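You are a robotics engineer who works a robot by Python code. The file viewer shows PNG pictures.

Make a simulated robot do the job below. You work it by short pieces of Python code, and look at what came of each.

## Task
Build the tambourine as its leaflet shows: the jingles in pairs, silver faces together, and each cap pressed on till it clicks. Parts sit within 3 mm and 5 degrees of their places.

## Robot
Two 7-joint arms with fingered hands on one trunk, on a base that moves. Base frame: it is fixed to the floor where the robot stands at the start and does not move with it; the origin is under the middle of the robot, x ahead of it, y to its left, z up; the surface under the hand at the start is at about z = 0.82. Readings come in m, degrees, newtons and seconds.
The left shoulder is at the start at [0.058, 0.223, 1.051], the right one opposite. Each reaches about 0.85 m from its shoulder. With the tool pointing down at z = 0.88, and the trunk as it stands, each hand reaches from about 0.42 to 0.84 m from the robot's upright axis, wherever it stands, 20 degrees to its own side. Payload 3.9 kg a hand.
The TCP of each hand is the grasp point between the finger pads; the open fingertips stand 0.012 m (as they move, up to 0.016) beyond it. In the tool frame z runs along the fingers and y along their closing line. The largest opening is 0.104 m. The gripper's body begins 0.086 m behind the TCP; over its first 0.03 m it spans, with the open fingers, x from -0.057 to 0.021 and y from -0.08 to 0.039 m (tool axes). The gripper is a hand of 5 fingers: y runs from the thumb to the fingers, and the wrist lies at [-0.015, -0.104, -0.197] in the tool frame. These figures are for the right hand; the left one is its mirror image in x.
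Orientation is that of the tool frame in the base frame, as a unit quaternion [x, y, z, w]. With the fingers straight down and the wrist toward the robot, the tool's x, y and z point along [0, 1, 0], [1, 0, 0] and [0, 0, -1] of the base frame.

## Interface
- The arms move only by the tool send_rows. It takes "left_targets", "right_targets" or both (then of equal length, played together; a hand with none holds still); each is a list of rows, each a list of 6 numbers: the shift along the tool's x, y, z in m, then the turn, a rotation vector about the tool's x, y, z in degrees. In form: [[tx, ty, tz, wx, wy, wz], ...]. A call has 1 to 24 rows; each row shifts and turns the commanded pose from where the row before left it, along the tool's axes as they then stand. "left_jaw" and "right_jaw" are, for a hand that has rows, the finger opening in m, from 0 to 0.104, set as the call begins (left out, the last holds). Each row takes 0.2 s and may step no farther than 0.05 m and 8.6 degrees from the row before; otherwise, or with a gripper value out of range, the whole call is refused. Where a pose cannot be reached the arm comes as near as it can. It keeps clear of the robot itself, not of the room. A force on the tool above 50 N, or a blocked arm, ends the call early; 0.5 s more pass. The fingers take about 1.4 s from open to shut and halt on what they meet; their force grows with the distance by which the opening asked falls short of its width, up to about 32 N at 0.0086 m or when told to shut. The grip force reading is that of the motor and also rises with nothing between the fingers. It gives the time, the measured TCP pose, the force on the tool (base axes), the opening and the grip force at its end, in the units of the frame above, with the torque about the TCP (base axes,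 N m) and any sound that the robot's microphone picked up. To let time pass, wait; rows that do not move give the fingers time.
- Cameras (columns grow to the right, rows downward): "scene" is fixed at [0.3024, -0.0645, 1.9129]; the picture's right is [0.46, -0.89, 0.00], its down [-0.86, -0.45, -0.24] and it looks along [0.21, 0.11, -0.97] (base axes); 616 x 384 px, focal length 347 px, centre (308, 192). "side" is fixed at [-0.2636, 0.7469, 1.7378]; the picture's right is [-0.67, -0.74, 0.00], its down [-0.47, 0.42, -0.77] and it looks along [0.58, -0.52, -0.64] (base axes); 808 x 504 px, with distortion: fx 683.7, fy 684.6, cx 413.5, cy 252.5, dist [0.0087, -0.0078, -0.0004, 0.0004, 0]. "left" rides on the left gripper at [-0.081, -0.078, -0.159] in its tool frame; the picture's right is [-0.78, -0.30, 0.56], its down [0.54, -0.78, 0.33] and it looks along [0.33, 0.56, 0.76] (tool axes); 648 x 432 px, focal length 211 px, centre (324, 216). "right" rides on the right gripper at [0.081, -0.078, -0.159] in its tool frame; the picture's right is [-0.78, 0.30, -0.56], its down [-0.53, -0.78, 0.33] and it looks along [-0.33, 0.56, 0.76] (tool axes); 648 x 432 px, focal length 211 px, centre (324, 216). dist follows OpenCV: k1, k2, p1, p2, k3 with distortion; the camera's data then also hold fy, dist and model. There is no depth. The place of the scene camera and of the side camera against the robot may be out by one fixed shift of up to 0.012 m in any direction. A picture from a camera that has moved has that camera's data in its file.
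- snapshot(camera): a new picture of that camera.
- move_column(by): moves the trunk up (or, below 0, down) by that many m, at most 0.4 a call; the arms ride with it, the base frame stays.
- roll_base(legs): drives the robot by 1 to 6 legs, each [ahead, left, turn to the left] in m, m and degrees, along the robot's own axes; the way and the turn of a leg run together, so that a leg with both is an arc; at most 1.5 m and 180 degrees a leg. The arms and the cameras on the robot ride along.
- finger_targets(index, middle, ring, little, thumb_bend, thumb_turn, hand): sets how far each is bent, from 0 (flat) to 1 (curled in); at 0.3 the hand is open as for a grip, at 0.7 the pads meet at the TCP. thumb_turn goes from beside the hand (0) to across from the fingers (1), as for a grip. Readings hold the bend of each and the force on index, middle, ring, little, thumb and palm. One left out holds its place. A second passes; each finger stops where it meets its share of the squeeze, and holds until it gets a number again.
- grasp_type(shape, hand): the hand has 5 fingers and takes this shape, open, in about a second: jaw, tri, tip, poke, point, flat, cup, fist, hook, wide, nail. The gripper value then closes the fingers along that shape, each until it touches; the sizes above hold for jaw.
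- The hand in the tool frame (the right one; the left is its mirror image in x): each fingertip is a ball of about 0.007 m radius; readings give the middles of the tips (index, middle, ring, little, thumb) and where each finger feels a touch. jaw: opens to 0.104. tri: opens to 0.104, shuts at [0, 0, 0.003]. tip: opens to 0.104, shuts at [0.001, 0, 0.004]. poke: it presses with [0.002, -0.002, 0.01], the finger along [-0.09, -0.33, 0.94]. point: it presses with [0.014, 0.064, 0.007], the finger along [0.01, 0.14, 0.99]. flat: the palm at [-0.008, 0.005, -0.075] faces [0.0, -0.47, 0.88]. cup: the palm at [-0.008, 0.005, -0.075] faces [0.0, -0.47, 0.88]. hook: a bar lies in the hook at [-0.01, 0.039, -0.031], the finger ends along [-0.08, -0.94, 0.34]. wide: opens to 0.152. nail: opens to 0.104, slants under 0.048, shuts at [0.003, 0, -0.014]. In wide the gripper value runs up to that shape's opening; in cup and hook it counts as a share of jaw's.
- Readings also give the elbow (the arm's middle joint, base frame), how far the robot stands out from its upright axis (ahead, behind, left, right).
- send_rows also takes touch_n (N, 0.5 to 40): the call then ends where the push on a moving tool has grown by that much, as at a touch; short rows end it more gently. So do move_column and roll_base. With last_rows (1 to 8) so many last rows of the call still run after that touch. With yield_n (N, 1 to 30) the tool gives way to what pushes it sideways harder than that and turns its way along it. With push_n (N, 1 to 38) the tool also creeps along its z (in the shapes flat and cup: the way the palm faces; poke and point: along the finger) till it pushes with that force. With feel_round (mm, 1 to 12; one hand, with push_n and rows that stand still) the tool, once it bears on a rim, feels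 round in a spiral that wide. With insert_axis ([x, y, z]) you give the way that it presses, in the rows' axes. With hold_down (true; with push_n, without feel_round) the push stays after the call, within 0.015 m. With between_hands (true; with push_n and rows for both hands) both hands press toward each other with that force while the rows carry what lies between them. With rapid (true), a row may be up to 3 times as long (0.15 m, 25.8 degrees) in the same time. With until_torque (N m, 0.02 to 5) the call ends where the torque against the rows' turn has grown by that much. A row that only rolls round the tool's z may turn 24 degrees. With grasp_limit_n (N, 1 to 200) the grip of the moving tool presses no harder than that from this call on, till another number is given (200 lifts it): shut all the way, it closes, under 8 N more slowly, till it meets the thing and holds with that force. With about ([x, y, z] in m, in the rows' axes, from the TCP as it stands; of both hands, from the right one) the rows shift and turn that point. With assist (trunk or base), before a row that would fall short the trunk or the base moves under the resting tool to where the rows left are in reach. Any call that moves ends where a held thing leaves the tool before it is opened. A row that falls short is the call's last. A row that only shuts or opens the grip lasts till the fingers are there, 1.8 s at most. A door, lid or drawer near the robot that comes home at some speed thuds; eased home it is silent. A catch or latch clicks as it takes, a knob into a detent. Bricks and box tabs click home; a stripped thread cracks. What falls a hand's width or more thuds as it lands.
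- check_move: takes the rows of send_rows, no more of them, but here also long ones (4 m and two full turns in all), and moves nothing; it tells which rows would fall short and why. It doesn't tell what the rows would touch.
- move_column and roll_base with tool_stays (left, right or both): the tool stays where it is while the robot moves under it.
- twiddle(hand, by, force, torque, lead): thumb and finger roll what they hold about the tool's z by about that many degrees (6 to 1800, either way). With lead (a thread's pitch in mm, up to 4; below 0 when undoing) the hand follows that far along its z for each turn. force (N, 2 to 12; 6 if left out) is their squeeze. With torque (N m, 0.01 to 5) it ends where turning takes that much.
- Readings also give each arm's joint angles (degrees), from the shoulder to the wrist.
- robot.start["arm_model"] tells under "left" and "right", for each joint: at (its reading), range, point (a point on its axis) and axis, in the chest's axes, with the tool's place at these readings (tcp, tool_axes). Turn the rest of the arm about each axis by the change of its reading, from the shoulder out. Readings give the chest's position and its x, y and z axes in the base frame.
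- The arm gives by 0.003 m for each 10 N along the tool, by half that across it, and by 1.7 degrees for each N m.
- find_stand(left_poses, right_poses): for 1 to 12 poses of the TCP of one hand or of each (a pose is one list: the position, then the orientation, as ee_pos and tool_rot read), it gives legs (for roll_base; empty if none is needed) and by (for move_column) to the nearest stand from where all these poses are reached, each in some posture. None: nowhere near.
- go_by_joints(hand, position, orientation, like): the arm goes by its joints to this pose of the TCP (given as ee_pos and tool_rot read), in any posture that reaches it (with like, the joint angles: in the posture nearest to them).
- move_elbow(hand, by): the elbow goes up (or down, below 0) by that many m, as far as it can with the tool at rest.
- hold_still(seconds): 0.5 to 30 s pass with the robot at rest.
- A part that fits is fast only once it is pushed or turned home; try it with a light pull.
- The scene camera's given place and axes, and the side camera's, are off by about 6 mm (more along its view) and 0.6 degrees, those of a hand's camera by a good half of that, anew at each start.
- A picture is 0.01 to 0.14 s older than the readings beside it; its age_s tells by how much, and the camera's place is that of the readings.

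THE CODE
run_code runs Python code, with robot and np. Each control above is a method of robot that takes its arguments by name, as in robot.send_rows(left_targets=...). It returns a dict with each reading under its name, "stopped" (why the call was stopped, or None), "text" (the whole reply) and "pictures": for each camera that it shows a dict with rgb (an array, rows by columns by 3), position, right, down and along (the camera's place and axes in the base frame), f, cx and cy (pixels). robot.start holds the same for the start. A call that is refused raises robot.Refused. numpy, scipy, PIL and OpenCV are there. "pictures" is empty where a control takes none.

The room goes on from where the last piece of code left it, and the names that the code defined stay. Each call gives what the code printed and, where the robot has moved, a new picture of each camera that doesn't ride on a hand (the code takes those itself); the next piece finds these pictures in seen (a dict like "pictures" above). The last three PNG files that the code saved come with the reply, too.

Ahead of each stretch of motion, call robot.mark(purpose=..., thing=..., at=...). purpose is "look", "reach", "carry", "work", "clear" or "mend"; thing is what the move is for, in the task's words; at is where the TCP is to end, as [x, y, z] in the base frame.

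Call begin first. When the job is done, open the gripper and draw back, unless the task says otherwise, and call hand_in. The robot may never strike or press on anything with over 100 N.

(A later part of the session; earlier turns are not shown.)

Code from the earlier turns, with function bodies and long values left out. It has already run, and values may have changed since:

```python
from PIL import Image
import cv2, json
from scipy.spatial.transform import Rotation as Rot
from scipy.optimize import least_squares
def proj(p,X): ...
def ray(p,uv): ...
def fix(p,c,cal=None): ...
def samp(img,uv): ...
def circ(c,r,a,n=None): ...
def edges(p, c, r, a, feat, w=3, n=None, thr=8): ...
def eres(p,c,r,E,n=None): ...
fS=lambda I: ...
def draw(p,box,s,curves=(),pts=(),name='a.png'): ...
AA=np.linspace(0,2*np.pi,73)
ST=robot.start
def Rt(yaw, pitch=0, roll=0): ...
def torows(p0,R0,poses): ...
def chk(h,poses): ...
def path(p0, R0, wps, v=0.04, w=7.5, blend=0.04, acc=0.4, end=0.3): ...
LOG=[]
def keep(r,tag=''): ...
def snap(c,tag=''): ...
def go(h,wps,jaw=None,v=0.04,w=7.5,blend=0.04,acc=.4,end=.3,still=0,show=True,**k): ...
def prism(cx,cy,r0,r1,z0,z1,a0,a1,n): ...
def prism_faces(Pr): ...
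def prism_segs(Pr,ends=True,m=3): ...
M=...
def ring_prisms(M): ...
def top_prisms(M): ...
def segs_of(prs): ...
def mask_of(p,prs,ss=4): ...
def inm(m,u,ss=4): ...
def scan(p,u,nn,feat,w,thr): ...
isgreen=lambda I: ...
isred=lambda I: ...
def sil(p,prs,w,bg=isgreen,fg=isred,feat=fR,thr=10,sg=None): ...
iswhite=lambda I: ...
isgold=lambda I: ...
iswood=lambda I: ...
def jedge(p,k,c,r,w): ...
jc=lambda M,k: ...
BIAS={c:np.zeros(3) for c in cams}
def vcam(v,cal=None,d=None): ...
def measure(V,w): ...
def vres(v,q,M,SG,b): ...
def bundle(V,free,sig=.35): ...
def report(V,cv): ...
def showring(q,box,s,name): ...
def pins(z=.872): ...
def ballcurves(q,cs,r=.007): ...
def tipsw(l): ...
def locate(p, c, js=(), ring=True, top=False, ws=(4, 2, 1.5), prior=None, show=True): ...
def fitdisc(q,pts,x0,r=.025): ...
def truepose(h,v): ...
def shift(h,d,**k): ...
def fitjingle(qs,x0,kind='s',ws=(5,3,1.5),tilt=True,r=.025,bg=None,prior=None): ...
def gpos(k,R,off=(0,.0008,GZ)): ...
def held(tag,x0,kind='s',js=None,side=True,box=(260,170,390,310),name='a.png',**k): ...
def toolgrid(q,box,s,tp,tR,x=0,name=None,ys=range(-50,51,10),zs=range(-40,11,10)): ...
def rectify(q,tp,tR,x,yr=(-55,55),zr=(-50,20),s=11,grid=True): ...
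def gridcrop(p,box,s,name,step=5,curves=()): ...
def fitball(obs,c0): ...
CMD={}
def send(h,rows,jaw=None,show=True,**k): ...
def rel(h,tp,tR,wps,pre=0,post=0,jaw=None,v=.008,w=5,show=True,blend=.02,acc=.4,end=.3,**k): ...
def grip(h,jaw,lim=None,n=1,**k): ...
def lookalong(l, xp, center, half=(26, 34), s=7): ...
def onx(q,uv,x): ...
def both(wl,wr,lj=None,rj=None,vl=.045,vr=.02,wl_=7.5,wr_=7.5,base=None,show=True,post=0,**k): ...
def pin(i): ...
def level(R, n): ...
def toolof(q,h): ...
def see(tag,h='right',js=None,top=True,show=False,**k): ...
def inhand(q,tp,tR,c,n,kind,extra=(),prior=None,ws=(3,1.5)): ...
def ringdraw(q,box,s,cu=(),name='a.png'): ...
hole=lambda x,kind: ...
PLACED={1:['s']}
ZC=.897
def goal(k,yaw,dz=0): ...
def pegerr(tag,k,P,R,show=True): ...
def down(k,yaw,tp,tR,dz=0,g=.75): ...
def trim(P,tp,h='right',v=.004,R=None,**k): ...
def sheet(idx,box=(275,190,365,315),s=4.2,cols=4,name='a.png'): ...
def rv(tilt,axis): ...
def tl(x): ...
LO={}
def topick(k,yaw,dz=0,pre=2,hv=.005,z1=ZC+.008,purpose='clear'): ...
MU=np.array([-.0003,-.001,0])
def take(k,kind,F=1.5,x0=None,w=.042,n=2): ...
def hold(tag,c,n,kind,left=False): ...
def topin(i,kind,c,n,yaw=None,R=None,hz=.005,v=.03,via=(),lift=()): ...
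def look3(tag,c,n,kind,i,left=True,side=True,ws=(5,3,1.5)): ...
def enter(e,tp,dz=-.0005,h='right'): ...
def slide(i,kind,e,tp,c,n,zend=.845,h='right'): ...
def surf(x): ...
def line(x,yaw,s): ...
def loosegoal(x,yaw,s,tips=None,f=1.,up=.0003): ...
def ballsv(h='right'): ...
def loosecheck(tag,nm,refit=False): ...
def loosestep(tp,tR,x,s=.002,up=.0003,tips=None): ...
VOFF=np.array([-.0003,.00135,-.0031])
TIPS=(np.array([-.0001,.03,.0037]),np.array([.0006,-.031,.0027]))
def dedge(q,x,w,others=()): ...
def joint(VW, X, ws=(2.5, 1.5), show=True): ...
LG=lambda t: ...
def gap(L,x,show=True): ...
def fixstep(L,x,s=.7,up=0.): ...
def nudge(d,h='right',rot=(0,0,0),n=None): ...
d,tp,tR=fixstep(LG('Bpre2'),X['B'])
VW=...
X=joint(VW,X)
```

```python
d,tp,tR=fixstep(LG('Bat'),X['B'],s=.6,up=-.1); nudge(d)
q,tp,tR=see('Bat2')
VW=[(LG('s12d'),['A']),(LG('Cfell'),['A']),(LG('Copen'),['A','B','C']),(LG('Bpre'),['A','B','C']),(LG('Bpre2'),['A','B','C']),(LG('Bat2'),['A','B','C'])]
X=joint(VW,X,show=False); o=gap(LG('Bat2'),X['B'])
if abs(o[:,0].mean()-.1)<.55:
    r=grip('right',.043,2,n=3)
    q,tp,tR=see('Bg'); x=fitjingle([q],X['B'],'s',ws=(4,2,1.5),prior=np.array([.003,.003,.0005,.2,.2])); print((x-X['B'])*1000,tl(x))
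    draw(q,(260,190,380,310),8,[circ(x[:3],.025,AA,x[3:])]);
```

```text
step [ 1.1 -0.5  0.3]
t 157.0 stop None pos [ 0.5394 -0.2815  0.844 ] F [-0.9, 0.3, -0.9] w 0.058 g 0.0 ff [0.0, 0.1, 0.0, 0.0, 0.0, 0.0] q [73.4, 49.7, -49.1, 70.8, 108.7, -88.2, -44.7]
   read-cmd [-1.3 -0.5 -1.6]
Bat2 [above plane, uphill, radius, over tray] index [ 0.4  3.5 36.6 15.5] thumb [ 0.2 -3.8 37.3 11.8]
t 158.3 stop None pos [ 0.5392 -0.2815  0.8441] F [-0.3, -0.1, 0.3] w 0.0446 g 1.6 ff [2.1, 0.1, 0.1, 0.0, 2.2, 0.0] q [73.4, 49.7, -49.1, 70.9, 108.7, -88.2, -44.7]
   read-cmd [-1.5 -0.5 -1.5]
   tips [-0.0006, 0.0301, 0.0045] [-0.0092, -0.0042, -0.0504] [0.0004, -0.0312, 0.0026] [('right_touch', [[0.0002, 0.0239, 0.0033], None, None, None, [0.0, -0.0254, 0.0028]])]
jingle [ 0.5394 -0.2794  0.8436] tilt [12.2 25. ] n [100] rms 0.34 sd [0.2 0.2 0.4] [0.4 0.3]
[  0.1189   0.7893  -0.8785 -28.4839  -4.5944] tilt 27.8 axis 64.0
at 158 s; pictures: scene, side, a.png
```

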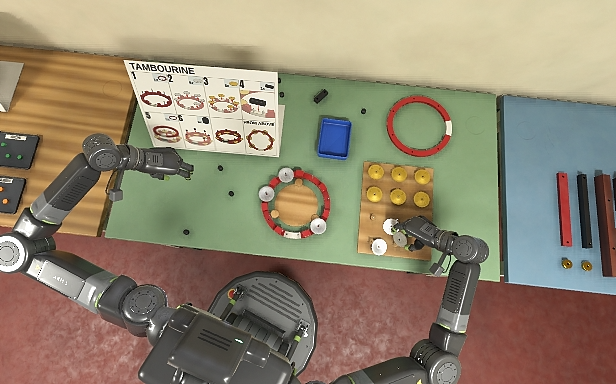

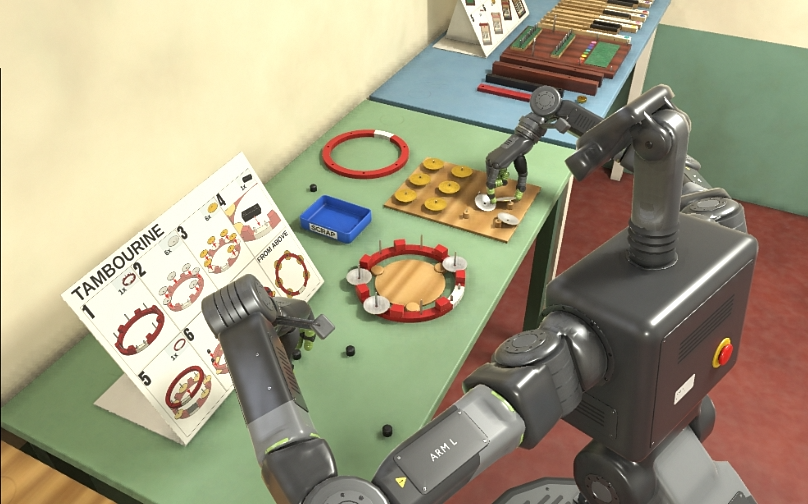

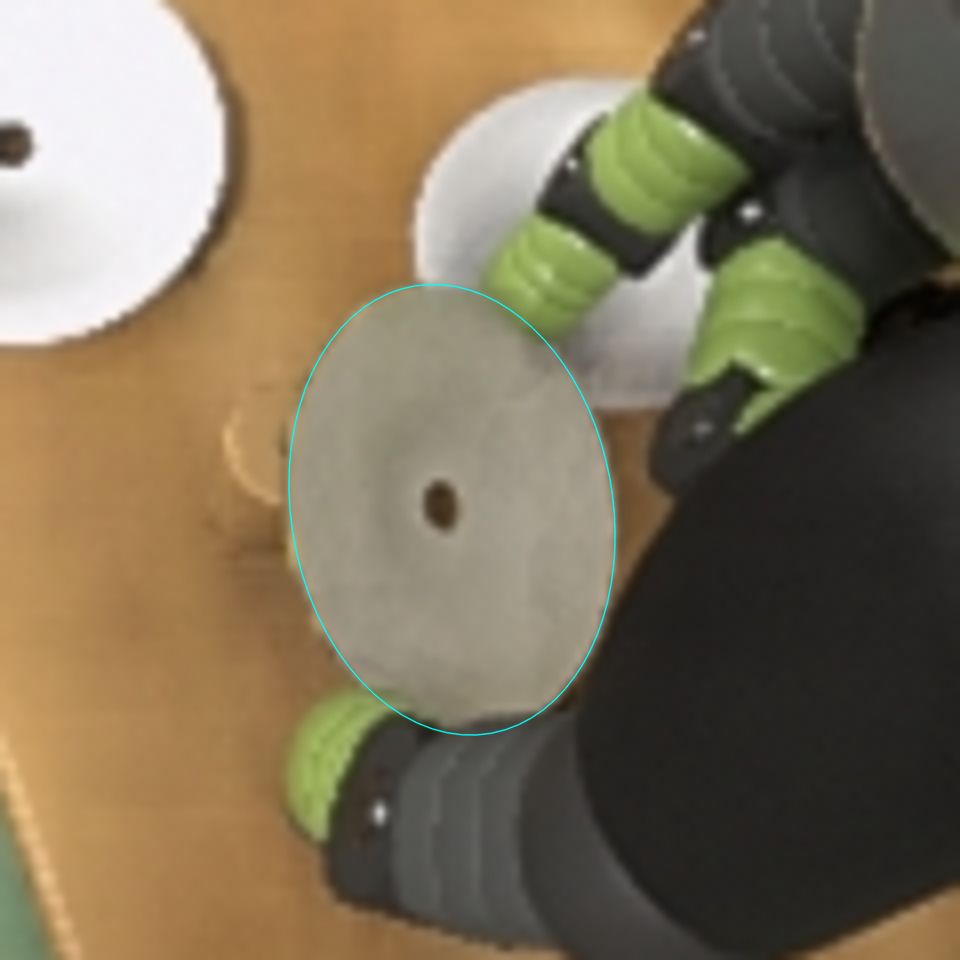

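```python
LO['A'],LO['C']=X['A'],X['C']
HC=tR.inv().apply(X['B'][:3]-tp); HN=tR.inv().apply(Rot.from_rotvec([*X['B'][3:],0]).apply([0,0,1])); print(HC*1000,HN)
p0,R0=CMD['right']; robot.mark(purpose='carry',thing='silver-up jingle off the tray',at=[float(v) for v in p0+[0,0,.03]])
send('right',torows(p0,R0,[(p0+[z*.1,0,z],R0) for z in (.002,.005,.01,.017,.024,.03)]))
print(ST.get('right_touch'))
q,tp,tR,x,HC,HN=hold('Bl',HC,HN,'s')
```

```text
[-0.5771  1.0508 -0.2884] [-0.2045  0.0145 -0.9788]
t 159.9 stop None pos [ 0.5413 -0.2806  0.8751] F [0.4, 0.1, -0.4] w 0.0447 g 1.6 ff [2.2, 0.1, 0.0, 0.1, 2.3, 0.1] q [76.7, 49.3, -48.3, 70.3, 108.8, -91.1, -42.4]
   read-cmd [-2.4  0.4 -0.5]
[[-0.0002, 0.0248, 0.0042], None, None, None, [0.0, -0.0252, 0.0037]]
jingle [ 0.5418 -0.28    0.875 ] tilt [12.5 25. ] n [75, 14] rms 0.32 sd [0.2 0.2 0.4] [0.6 0.4]
in tool [-0.   1.8 -0.6] [-0.193  0.035 -0.981] tilt 28.0 axis 63.5 vis-cmd [-2.8 -0.5 -1.2]
at 160 s; pictures: scene, side, a.png, b.png
```

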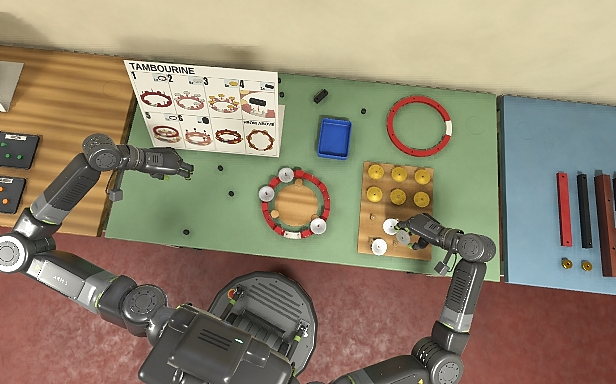

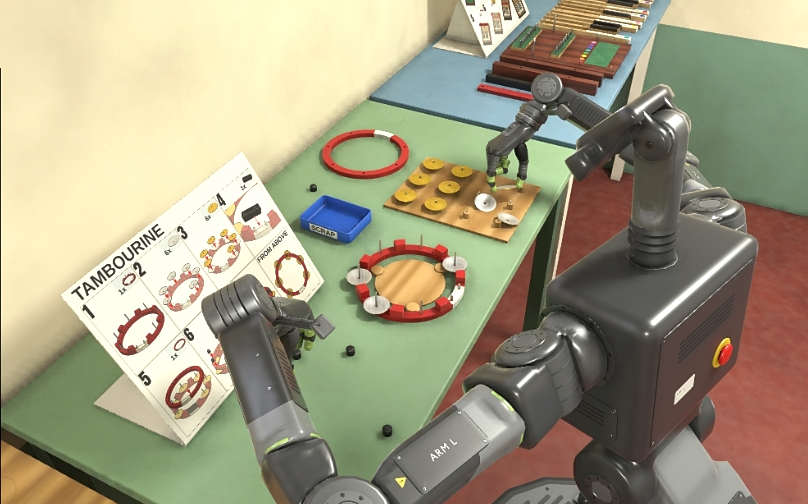

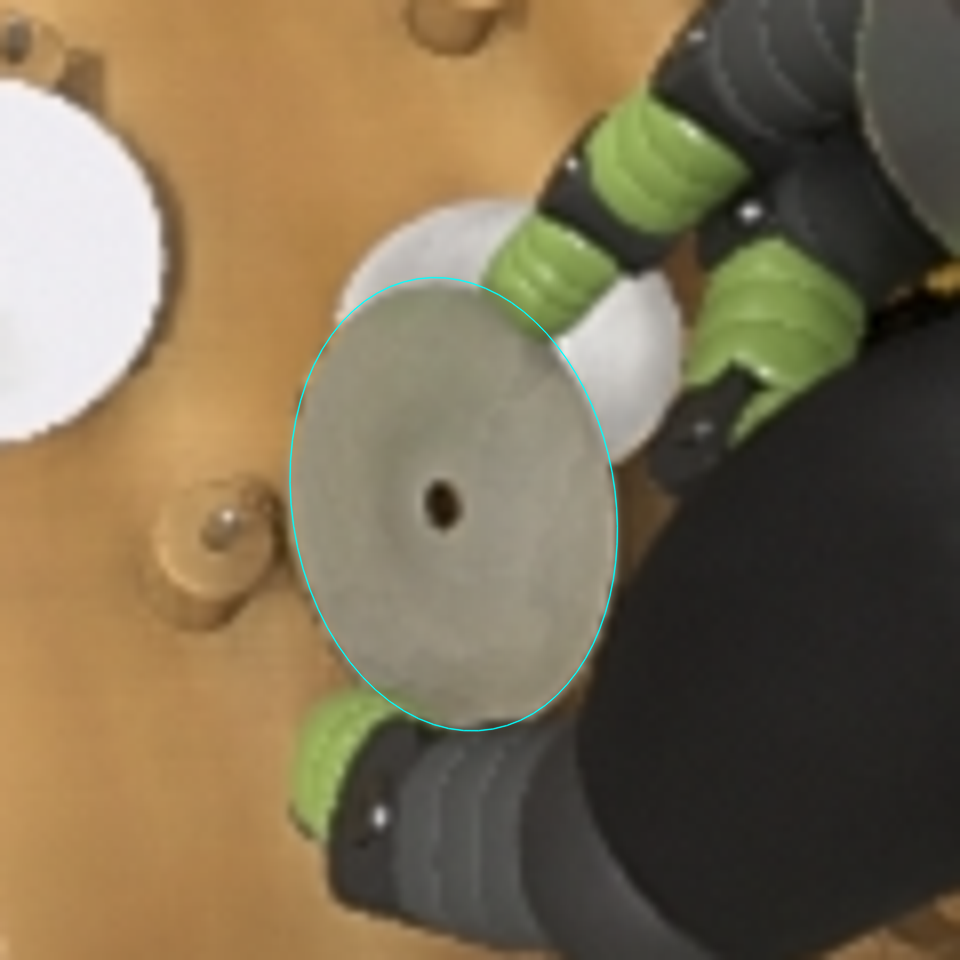

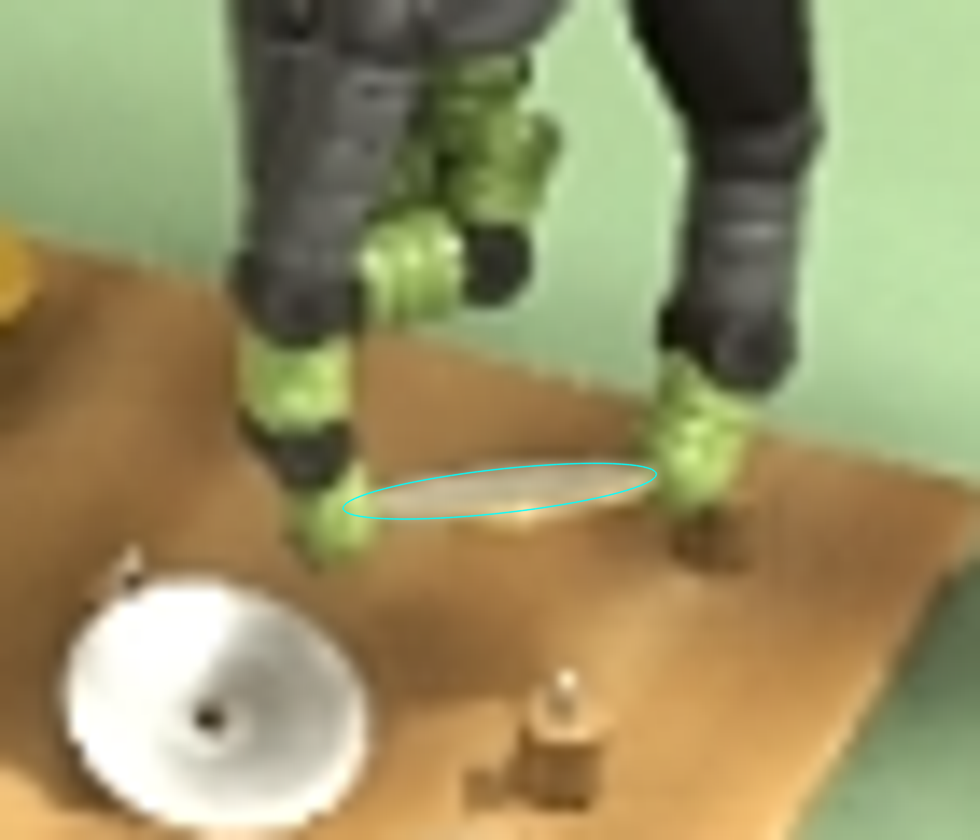

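```python
HC=np.array([-.0003,.0014,-.0004])
R=level(Rt(28,1.5),HN)
topin(3,'s',HC,HN,R=R,v=.033)
q,tp,tR,x,e,HC,HN=look3('p3a',HC,HN,'s',3)
```

```text
rows 16
t 163.4 stop None pos [0.5877 0.052  0.8785] F [-0.6, 0.7, -0.6] w 0.0447 g 2.0 ff [2.1, 0.0, 0.0, 0.1, 2.1, 0.1] q [90.0, 10.2, -73.1, 87.6, 45.4, -82.7, 40.5]
   read-cmd [-0.5  2.  -2. ]
jingle [0.587  0.0501 0.882 ] tilt [-0.1  3.3] n [92, 97, 117] rms 0.38 sd [0.2 0.2 0.2] [0.3 0.3]
hole-pin [-2.5  0.6  6. ] in tool [ 0.3 -0.2 -2.6] [-0.212  0.084 -0.974] tilt 3.3 axis 91.5 vis-cmd [-0.6 -0.6 -1. ]
at 163 s; pictures: scene, side, a.png, b.png
```

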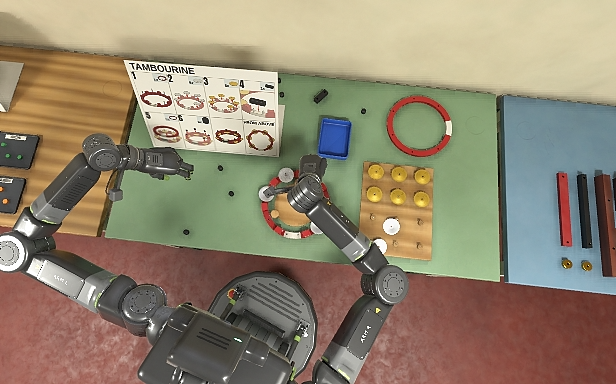

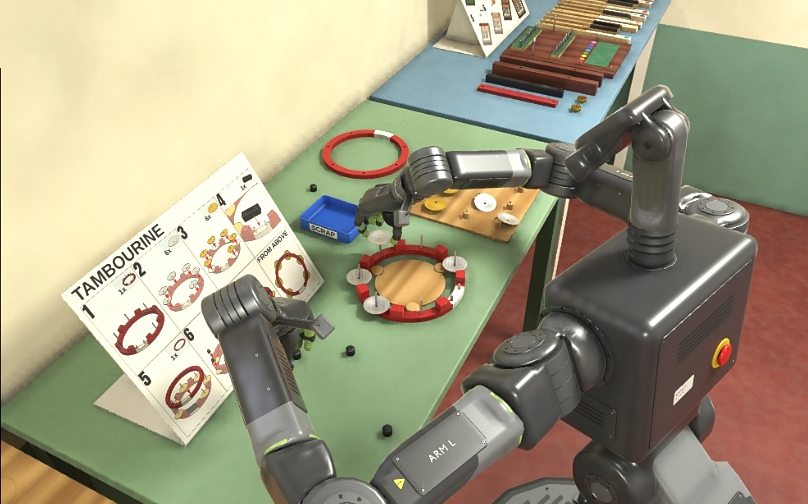

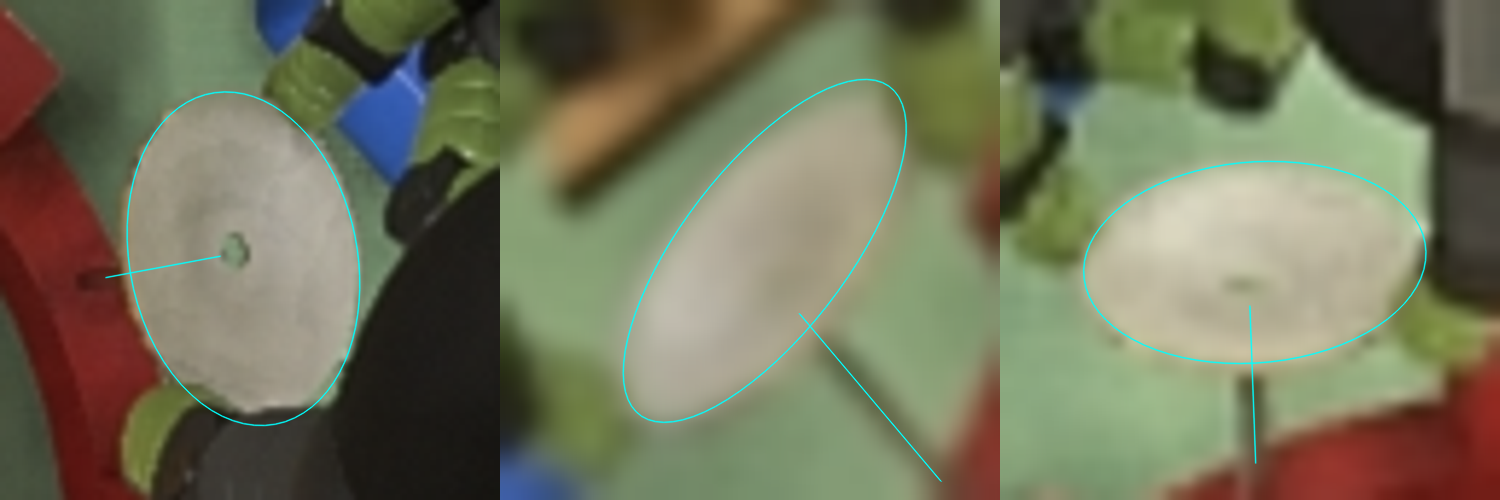

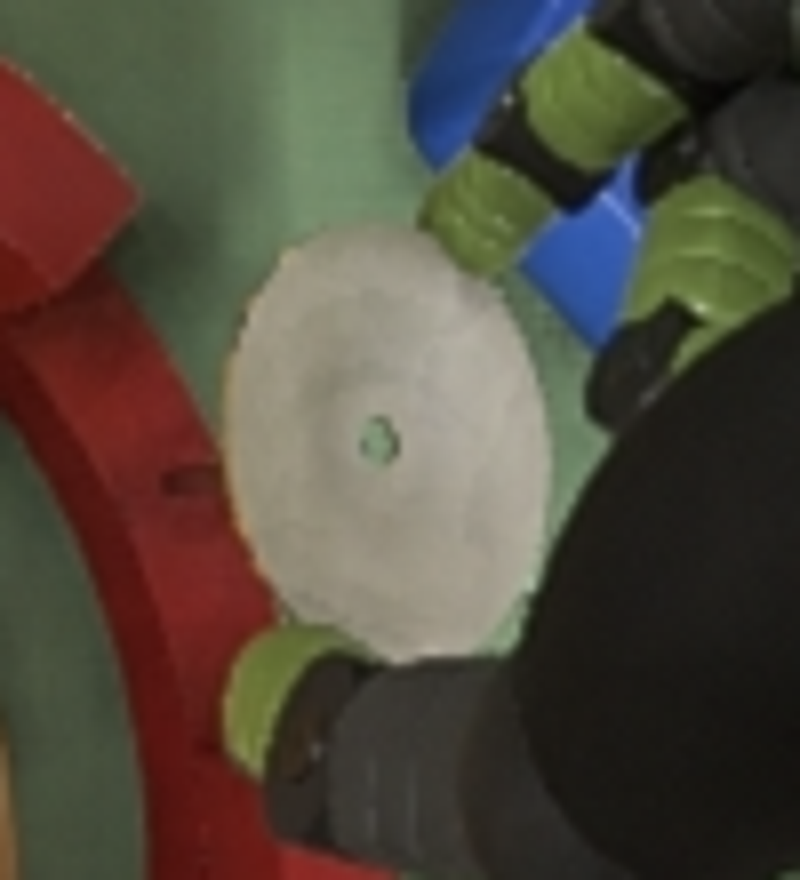

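```python
def holepx(q,guess,r=2.9):
    # centre of the small hole near the guessed pixel, by colour difference to the ring of metal around it
    best=[]; s=np.arange(-3,3.01,.125); a=np.linspace(0,2*np.pi,24,endpoint=False); U=np.c_[np.cos(a)*.8,np.sin(a)]
    for du in s:
        for dv in s:
            c=guess+[du,dv]; I=samp(q['rgb'],c+np.vstack([U*r*.75,U*r*.45])); O=samp(q['rgb'],c+U*r*1.45); m=np.median(O,0)
            best.append((np.linalg.norm(I-m,axis=1).mean()-np.linalg.norm(O-m,axis=1).mean(),*c))
    return np.array(max(best)[1:])
def holeat(q,tp,tR,c,n,kind):
    hc=c+np.asarray(n)*(-.004 if kind=='s' else .004); g=proj(q,tp+tR.apply(hc))[0]; u=holepx(q,g); d=ray(q,u)[0]; N=tR.apply(n)
    X=q['position']+d*((tp+tR.apply(hc)-q['position'])@N)/(d@N); print('hole px',u,'guess',np.round(g,1),'in tool',np.round(tR.inv().apply(X-tp)*1000,1)); return X
Xh=holeat(q,tp,tR,np.array([-.0003,.0014,-.0004]),np.array([-.2,.035,-.98]),'s'); print((Xh-pin(3))*1000, ST['right_touch'])
q0_=LG('Bl')['q']; holeat(q0_,*toolof(q0_,'right'),np.array([-.0003,.0014,-.0004]),np.array([-.2,.035,-.98]),'s')
# where the pin really shows in the side and left pictures
qs_=fix(robot.snapshot(camera='side')['pictures']['side'],'side'); ql=LG('p3al')['q']; ims=[]
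for z in (q,ql,qs_):
    u=proj(z,pin(3)-[0,0,.008])[0].astype(int); w=36 if z is q else 20
    ims.append(cv2.resize(draw(z,(u[0]-w,u[1]-w,u[0]+w,u[1]+w),250/w,[circ(Xh+[0,0,.004],.025,AA),np.array([pin(3),pin(3)-[0,0,.036]])],[Xh],name=None),(500,500)))
Image.fromarray(np.hstack(ims)).save('a.png')
```

```text
hole px [315.9237 253.1166] guess [315.4 253.2] in tool [0.  1.7 3.6]
[0.2741 0.2509 3.9901] [[-0.0002, 0.0258, 0.0035], None, None, None, [-0.0004, -0.0248, 0.0018]]
hole px [315.4237 253.2416] guess [315.4 253.2] in tool [0.5 1.3 3.5]
at 163 s; pictures: a.png
```

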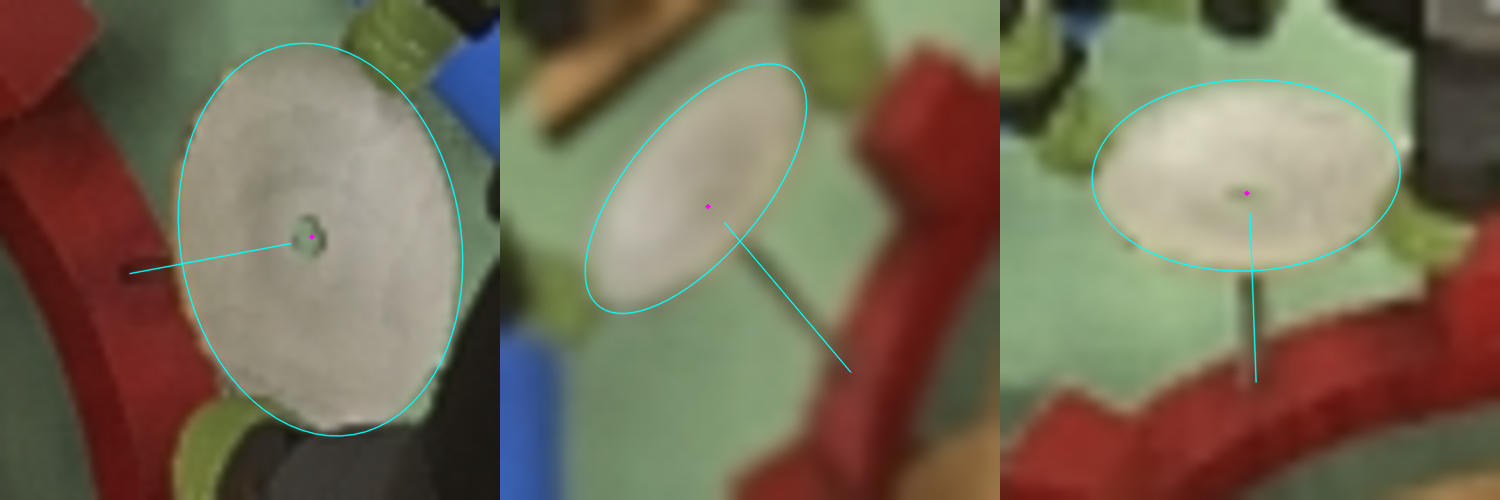

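```python
HC=np.array([-.0004,.0015,-.0004]); HN=np.array([-.2,.035,-.98])
def look1(tag,c,n,kind,i):
    q,tp,tR=see(tag); hc=c+np.asarray(n)*(-.004 if kind=='s' else .004); Xh=tp+tR.apply(hc); w=tR.apply(n); x=np.r_[tp+tR.apply(c),-w[1],w[0]]
    e=Xh-pin(i); print('hole-pin',np.round(e*1000,1),'vis-cmd',np.round((tp-CMD['right'][0])*1000,1),ST.get('right_touch'))
    u=proj(q,Xh)[0].astype(int); box=(u[0]-36,u[1]-36,u[0]+36,u[1]+36)
    Image.fromarray(np.hstack([draw(q,box,10,[circ(x[:3],.025,AA,x[3:]),np.array([pin(i),pin(i)-[0,0,.036]])],[Xh],name=None),draw(q,box,10,name=None)])).save('a.png')
    return q,tp,tR,e
enter(np.array([-.0001,.0002,.004]),tp,dz=-.0005)
q,tp,tR,e=look1('p3b',HC,HN,'s',3)
```

```text
step [ 0.  -0.1 -4.8]
t 164.5 stop None pos [0.5875 0.0486 0.8738] F [-0.4, 1.1, -0.4] w 0.0447 g 2.0 ff [2.1, 0.1, 0.1, 0.0, 2.1, 0.1] q [89.4, 10.5, -73.4, 87.8, 44.9, -82.2, 40.6]
   read-cmd [-0.8 -1.4 -1.9]
hole-pin [ 0.1 -0.7 -1.5] vis-cmd [-0.3 -1.6 -1.8] [[0.0, 0.0249, 0.0041], None, None, None, [0.0002, -0.0241, 0.0042]]
at 164 s; pictures: scene, side, a.png
```

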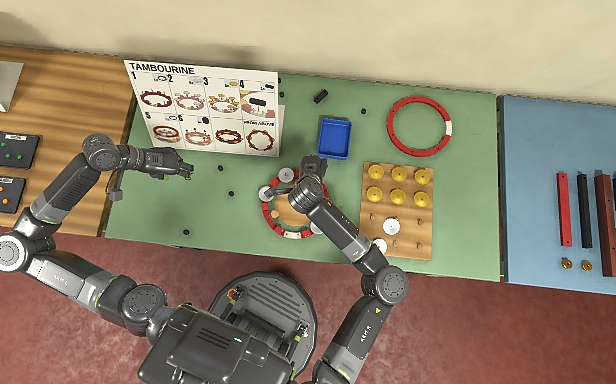

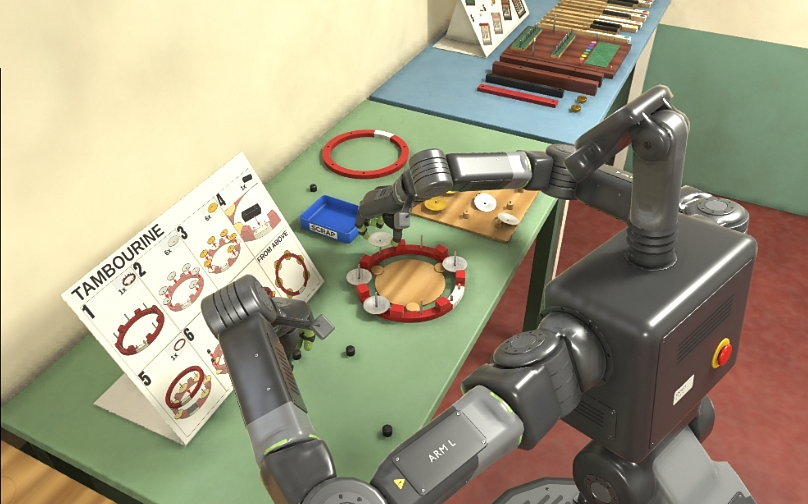

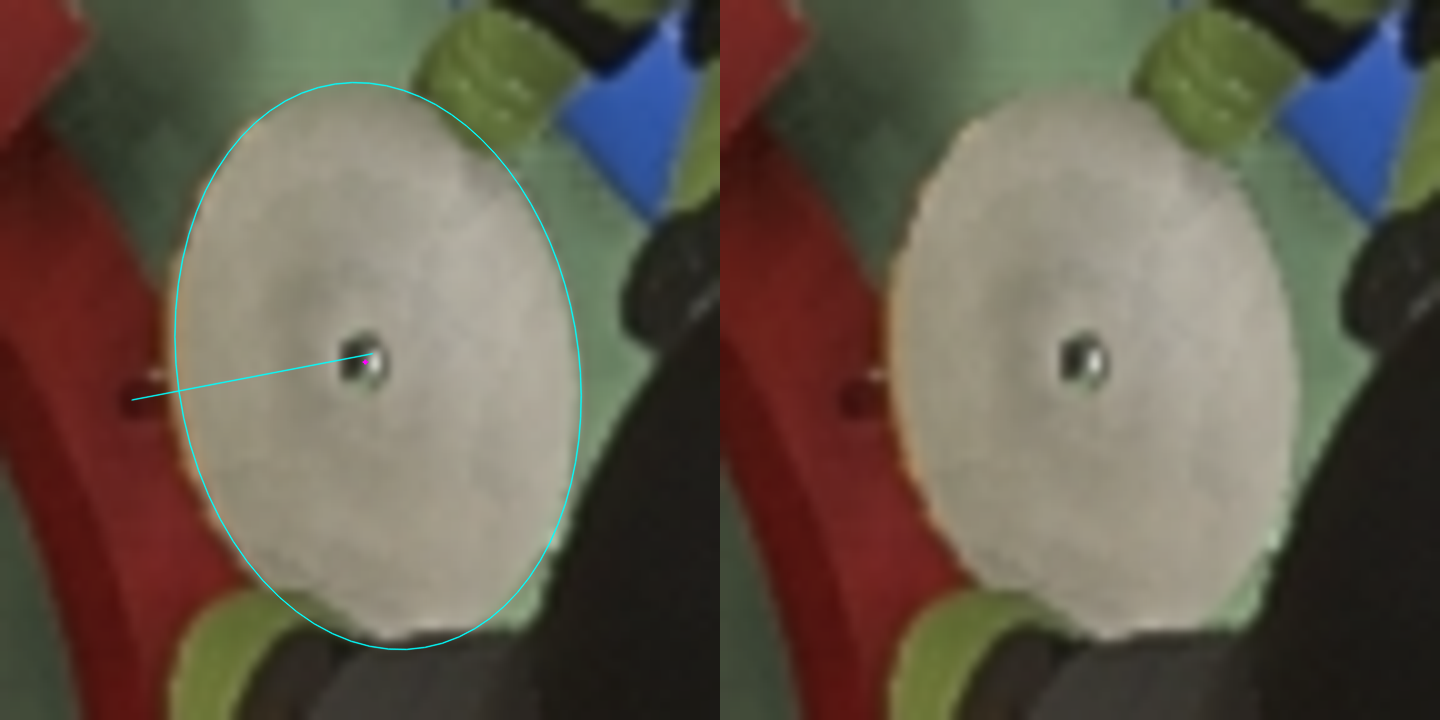

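```python
def slide1(i,kind,e,c,n,zend=.85,h='right'):
    p0,R0=CMD[h]; lat=np.r_[-e[:2]*.5,0]; dz=zend-p0[2]; zs=[.003,.007]
    while zs[-1]<-dz-.009: zs.append(zs[-1]+.007)
    zs+=[(zs[-1]-dz)/2+.001,-dz]
    robot.mark(purpose='carry',thing=('silver' if kind=='s' else 'gold')+'-up jingle down pin %d'%i,at=[float(p0[0]),float(p0[1]),zend])
    r=send(h,torows(p0,R0,[(p0+lat-[0,0,z],R0) for z in zs])); return look1('p%dc'%i,c,n,kind,i)
q,tp,tR,e=slide1(3,'s',e,HC,HN,.851)
xC=fitjingle([LG('Bl')['q'],q],LO['C'],'s',ws=(2.5,1.5),prior=np.array([.003,.003,.0005,.05,.05]),bg=lambda I:I[:,0]>I[:,2]*1.5); print(tl(xC))
for yaw in (89,84):
    P,R=loosegoal(LO['C'],yaw,.0015,tips=TIPS,f=0,up=0); print(P,chk('right',[(CMD['right'][0]+[0,0,.06],CMD['right'][1]),(P+[0,0,.05],R),(P,R)])[:300])
```

```text
t 166.1 stop None pos [0.5878 0.0509 0.8499] F [0.7, 0.1, 0.4] w 0.0447 g 1.7 ff [2.1, 0.0, 0.0, 0.0, 2.1, 0.0] q [87.5, 10.7, -75.5, 87.3, 43.2, -79.7, 41.7]
   read-cmd [-0.4  0.6 -1.1]
hole-pin [  0.8   0.6 -25.6] vis-cmd [ 0.4 -0.7 -1.1] [[0.0003, 0.0245, 0.0042], None, None, None, [0.0009, -0.0249, 0.003]]
jingle [ 0.5628 -0.241   0.8405] tilt [ -5.5 -18.6] n [58, 0] rms 0.19 sd [0.3 0.3 0.5] [0.8 1.2]
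tilt 19.4 axis -106.5
[ 0.5652 -0.2423  0.8404] every row is in reach
right fingertips at the last pose, as now bent (base frame): [[0.565, -0.213, 0.838], [0.573, -0.248, 0.893], [0.589, -0.251, 0.901], [0.6, -0.252, 0.907], [0.564, -0.274, 0.839]]
[ 0.5651 -0.2424  0.8404] every row is in reach
right fingertips at the last pose, as now bent (base frame): [[0.567, -0.213, 0.839], [0.572, -0.25, 0.893], [0.588, -0.255, 0.901], [0.599, -0.257, 0.907], [0.561, -0.274, 0.838]]
at 166 s; pictures: scene, side, a.png
```

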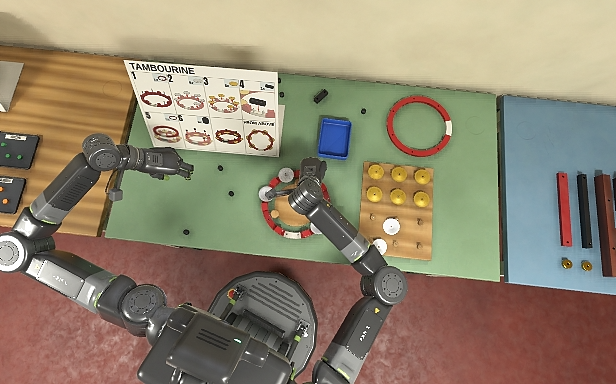

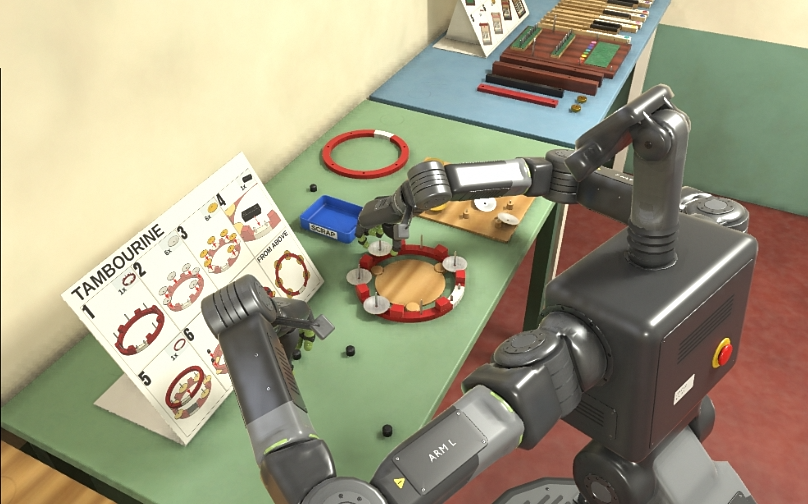

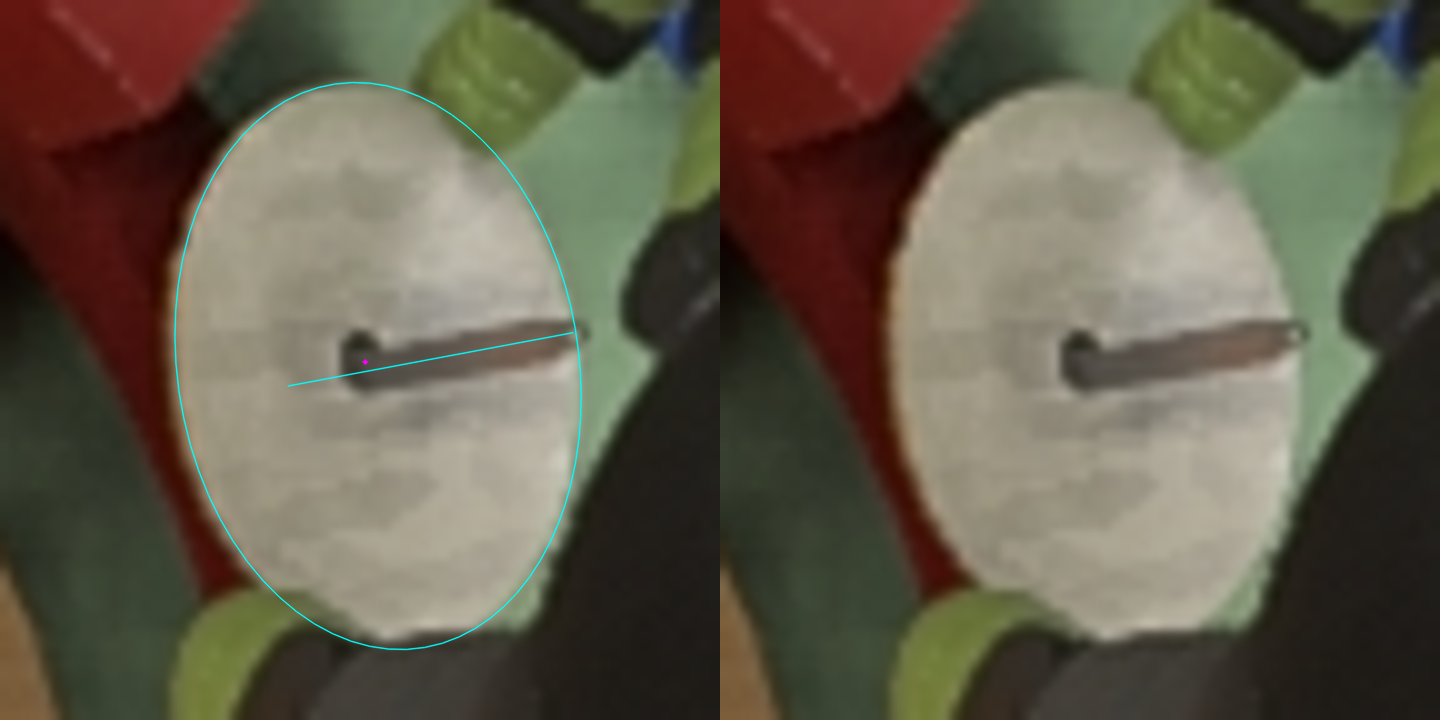

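```python
PLACED[3]=['s']
def toloose(x,yaw,hv=.016,f=0,s=.0015,pre=2):
    P,R=loosegoal(x,yaw,s,tips=TIPS,f=f,up=0); p0,R0=CMD['right']
    robot.mark(purpose='mend',thing='silver-up jingle that slid off its peg',at=[float(v) for v in P])
    ps=path(p0,R0,[([p0[0],p0[1],ZC+.008],R0),([P[0]-MU[0],P[1]-MU[1],ZC],R),(P-MU+[0,0,hv],R)],.04,7.5,.015,.4,.2)
    rows=[[0.]*6]*pre+torows(p0,R0,ps); print('rows',len(rows))
    for j in range(0,len(rows),24): send('right',rows[j:j+24],.058 if j==0 else None)
    return P,R
P,R=toloose(xC,76)
q,tp,tR=see('C2pre'); X['C2']=fitjingle([q],xC,'s',ws=(4,2,1.5),prior=np.array([.003,.003,.0005,.2,.2]))
X=joint([(LG('Cfell'),['A']),(LG('Cat2'),['A']),(LG('Bl'),['A','C2']),(LG('C2pre'),['A','C2'])],X); gap(LG('C2pre'),X['C2'])
draw(LG('C2pre')['q'],(260,190,380,310),8,[circ(X[k][:3],.025,AA,X[k][3:]) for k in ('A','C2')]); Image.fromarray(q['rgb']).resize((1296,864),Image.BICUBIC).save('b.png')
```

```text
rows 15
t 170.3 stop None pos [ 0.5643 -0.2426  0.8542] F [-0.6, -0.1, 0.7] w 0.0568 g 0.2 ff [0.1, 0.1, 0.0, 0.0, 0.0, 0.1] q [79.5, 47.8, -56.1, 79.2, 101.2, -81.4, -49.8]
   read-cmd [ 0.1 -0.6 -2.2]
jingle [ 0.5637 -0.2404  0.8403] tilt [ -6.9 -16.6] n [120] rms 0.12 sd [0.2 0.1 0.4] [0.5 0.6]
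Cfell tool moved [ 0. -0.  0.] {'A': 77}
Cat2 tool moved [ 0.1 -0.3  0.3] {'A': 90}
Bl tool moved [0.  0.1 0.3] {'A': 78, 'C2': 37}
C2pre tool moved [-0.4  0.1 -0. ] {'A': 78, 'C2': 83}
A [ 0.4885 -0.2335  0.8401] tilt 16.8 axis -11.5
C2 [ 0.5633 -0.2403  0.8403] tilt 18.0 axis -112.3
C2pre [above plane, uphill, radius, over tray] index [14.6  1.3 35.1 23.5] thumb [12.6 11.4 37.8 24.7]
at 170 s; pictures: scene, side, a.png, b.png
```

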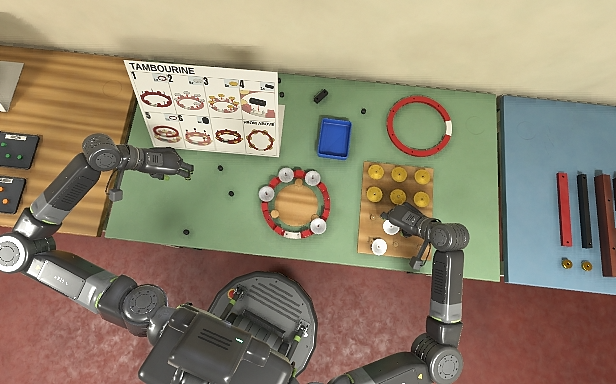

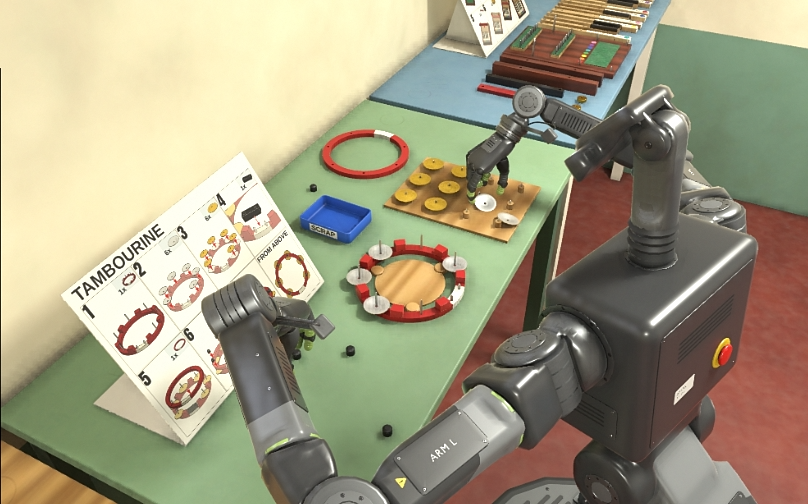

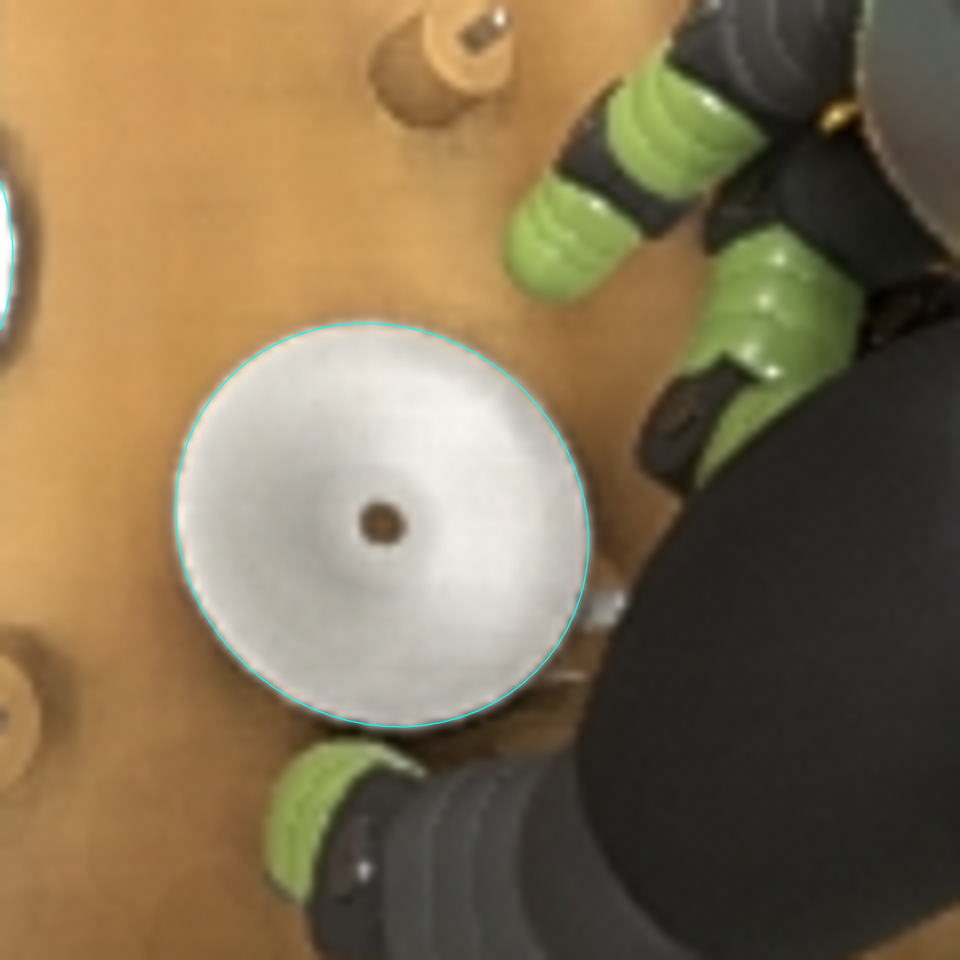

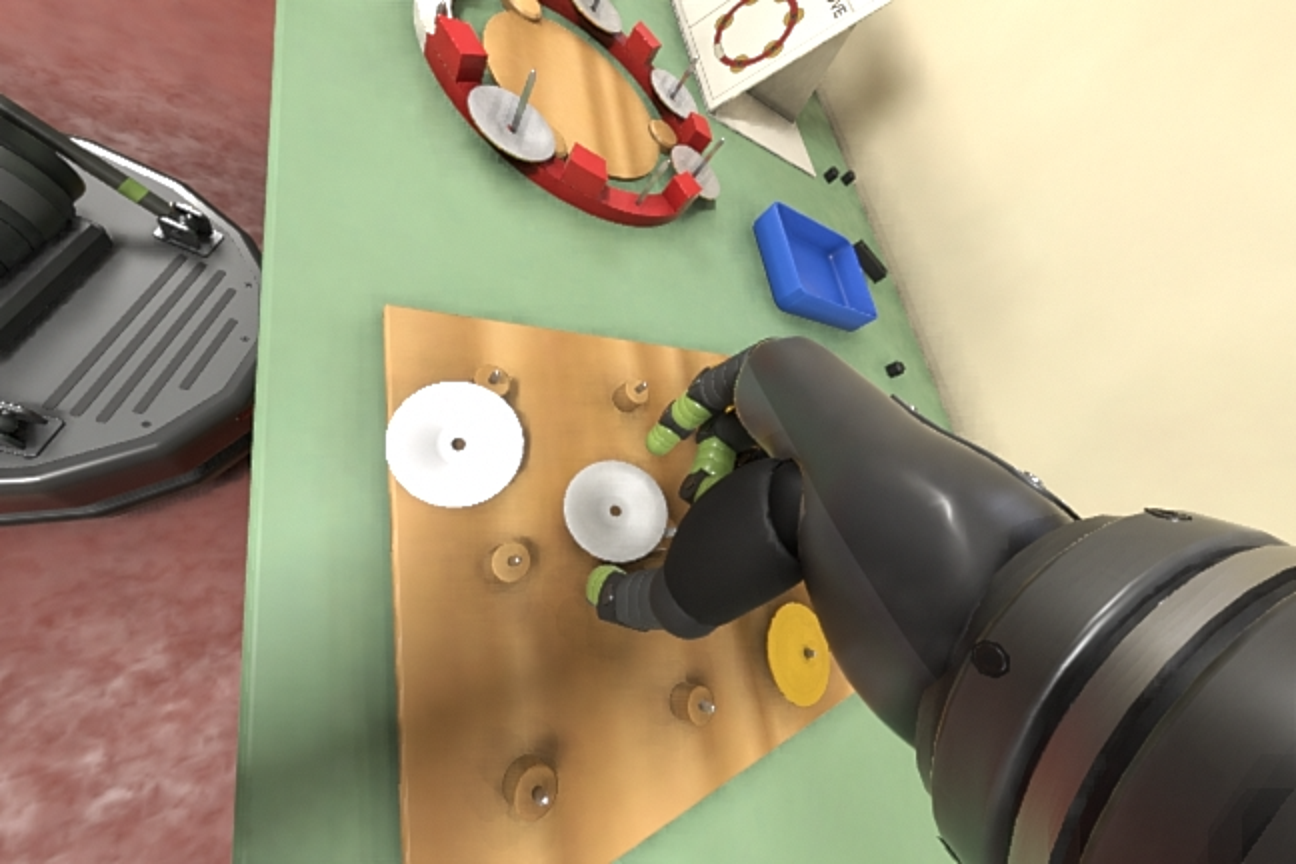

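```python
P,R=loosegoal(X['C2'],71,.0022,tips=TIPS,f=0,up=0); p0,R0=CMD['right']; tp,tR=toolof(LG('C2pre')['q'],'right')
Rc=R*(tR.inv()*R0); off=MU+.35*(tp-p0-MU)
ps=path(p0,R0,[(P+[0,0,.008]-off,Rc),(P+[0,0,.003]-off,Rc)],.004,5,.004,.5,.4); print(len(ps))
send('right',torows(p0,R0,ps))
q,tp,tR=see('C2pre2')
X=joint([(LG('Cfell'),['A']),(LG('Cat2'),['A']),(LG('Bl'),['A','C2']),(LG('C2pre'),['A','C2']),(LG('C2pre2'),['A','C2'])],X); gap(LG('C2pre2'),X['C2'])
draw(LG('C2pre2')['q'],(260,190,380,310),8,[circ(X[k][:3],.025,AA,X[k][3:]) for k in ('A','C2')]);
```

```text
5
t 171.6 stop None pos [ 0.5635 -0.242   0.842 ] F [-0.7, 1.0, -0.4] w 0.0568 g 0.0 ff [0.0, 0.1, 0.0, 0.0, 0.0, 0.1] q [77.4, 49.4, -56.1, 82.2, 99.0, -77.2, -44.9]
   read-cmd [-1.6 -0.3 -2. ]
Cfell tool moved [-0.  0.  0.] {'A': 77}
Cat2 tool moved [-0.  -0.   0.1] {'A': 90}
Bl tool moved [ 0.  -0.   0.1] {'A': 78, 'C2': 37}
C2pre tool moved [0.  0.  0.1] {'A': 78, 'C2': 83}
C2pre2 tool moved [ 0.   0.1 -0.3] {'A': 80, 'C2': 78}
A [ 0.4885 -0.2336  0.8402] tilt 16.7 axis -11.4
C2 [ 0.5634 -0.2403  0.8404] tilt 18.2 axis -112.3
C2pre2 [above plane, uphill, radius, over tray] index [ 2.4  0.8 35.4 11.8] thumb [ 2.1  4.7 36.7 12.8]
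at 172 s; pictures: scene, side, a.png
```

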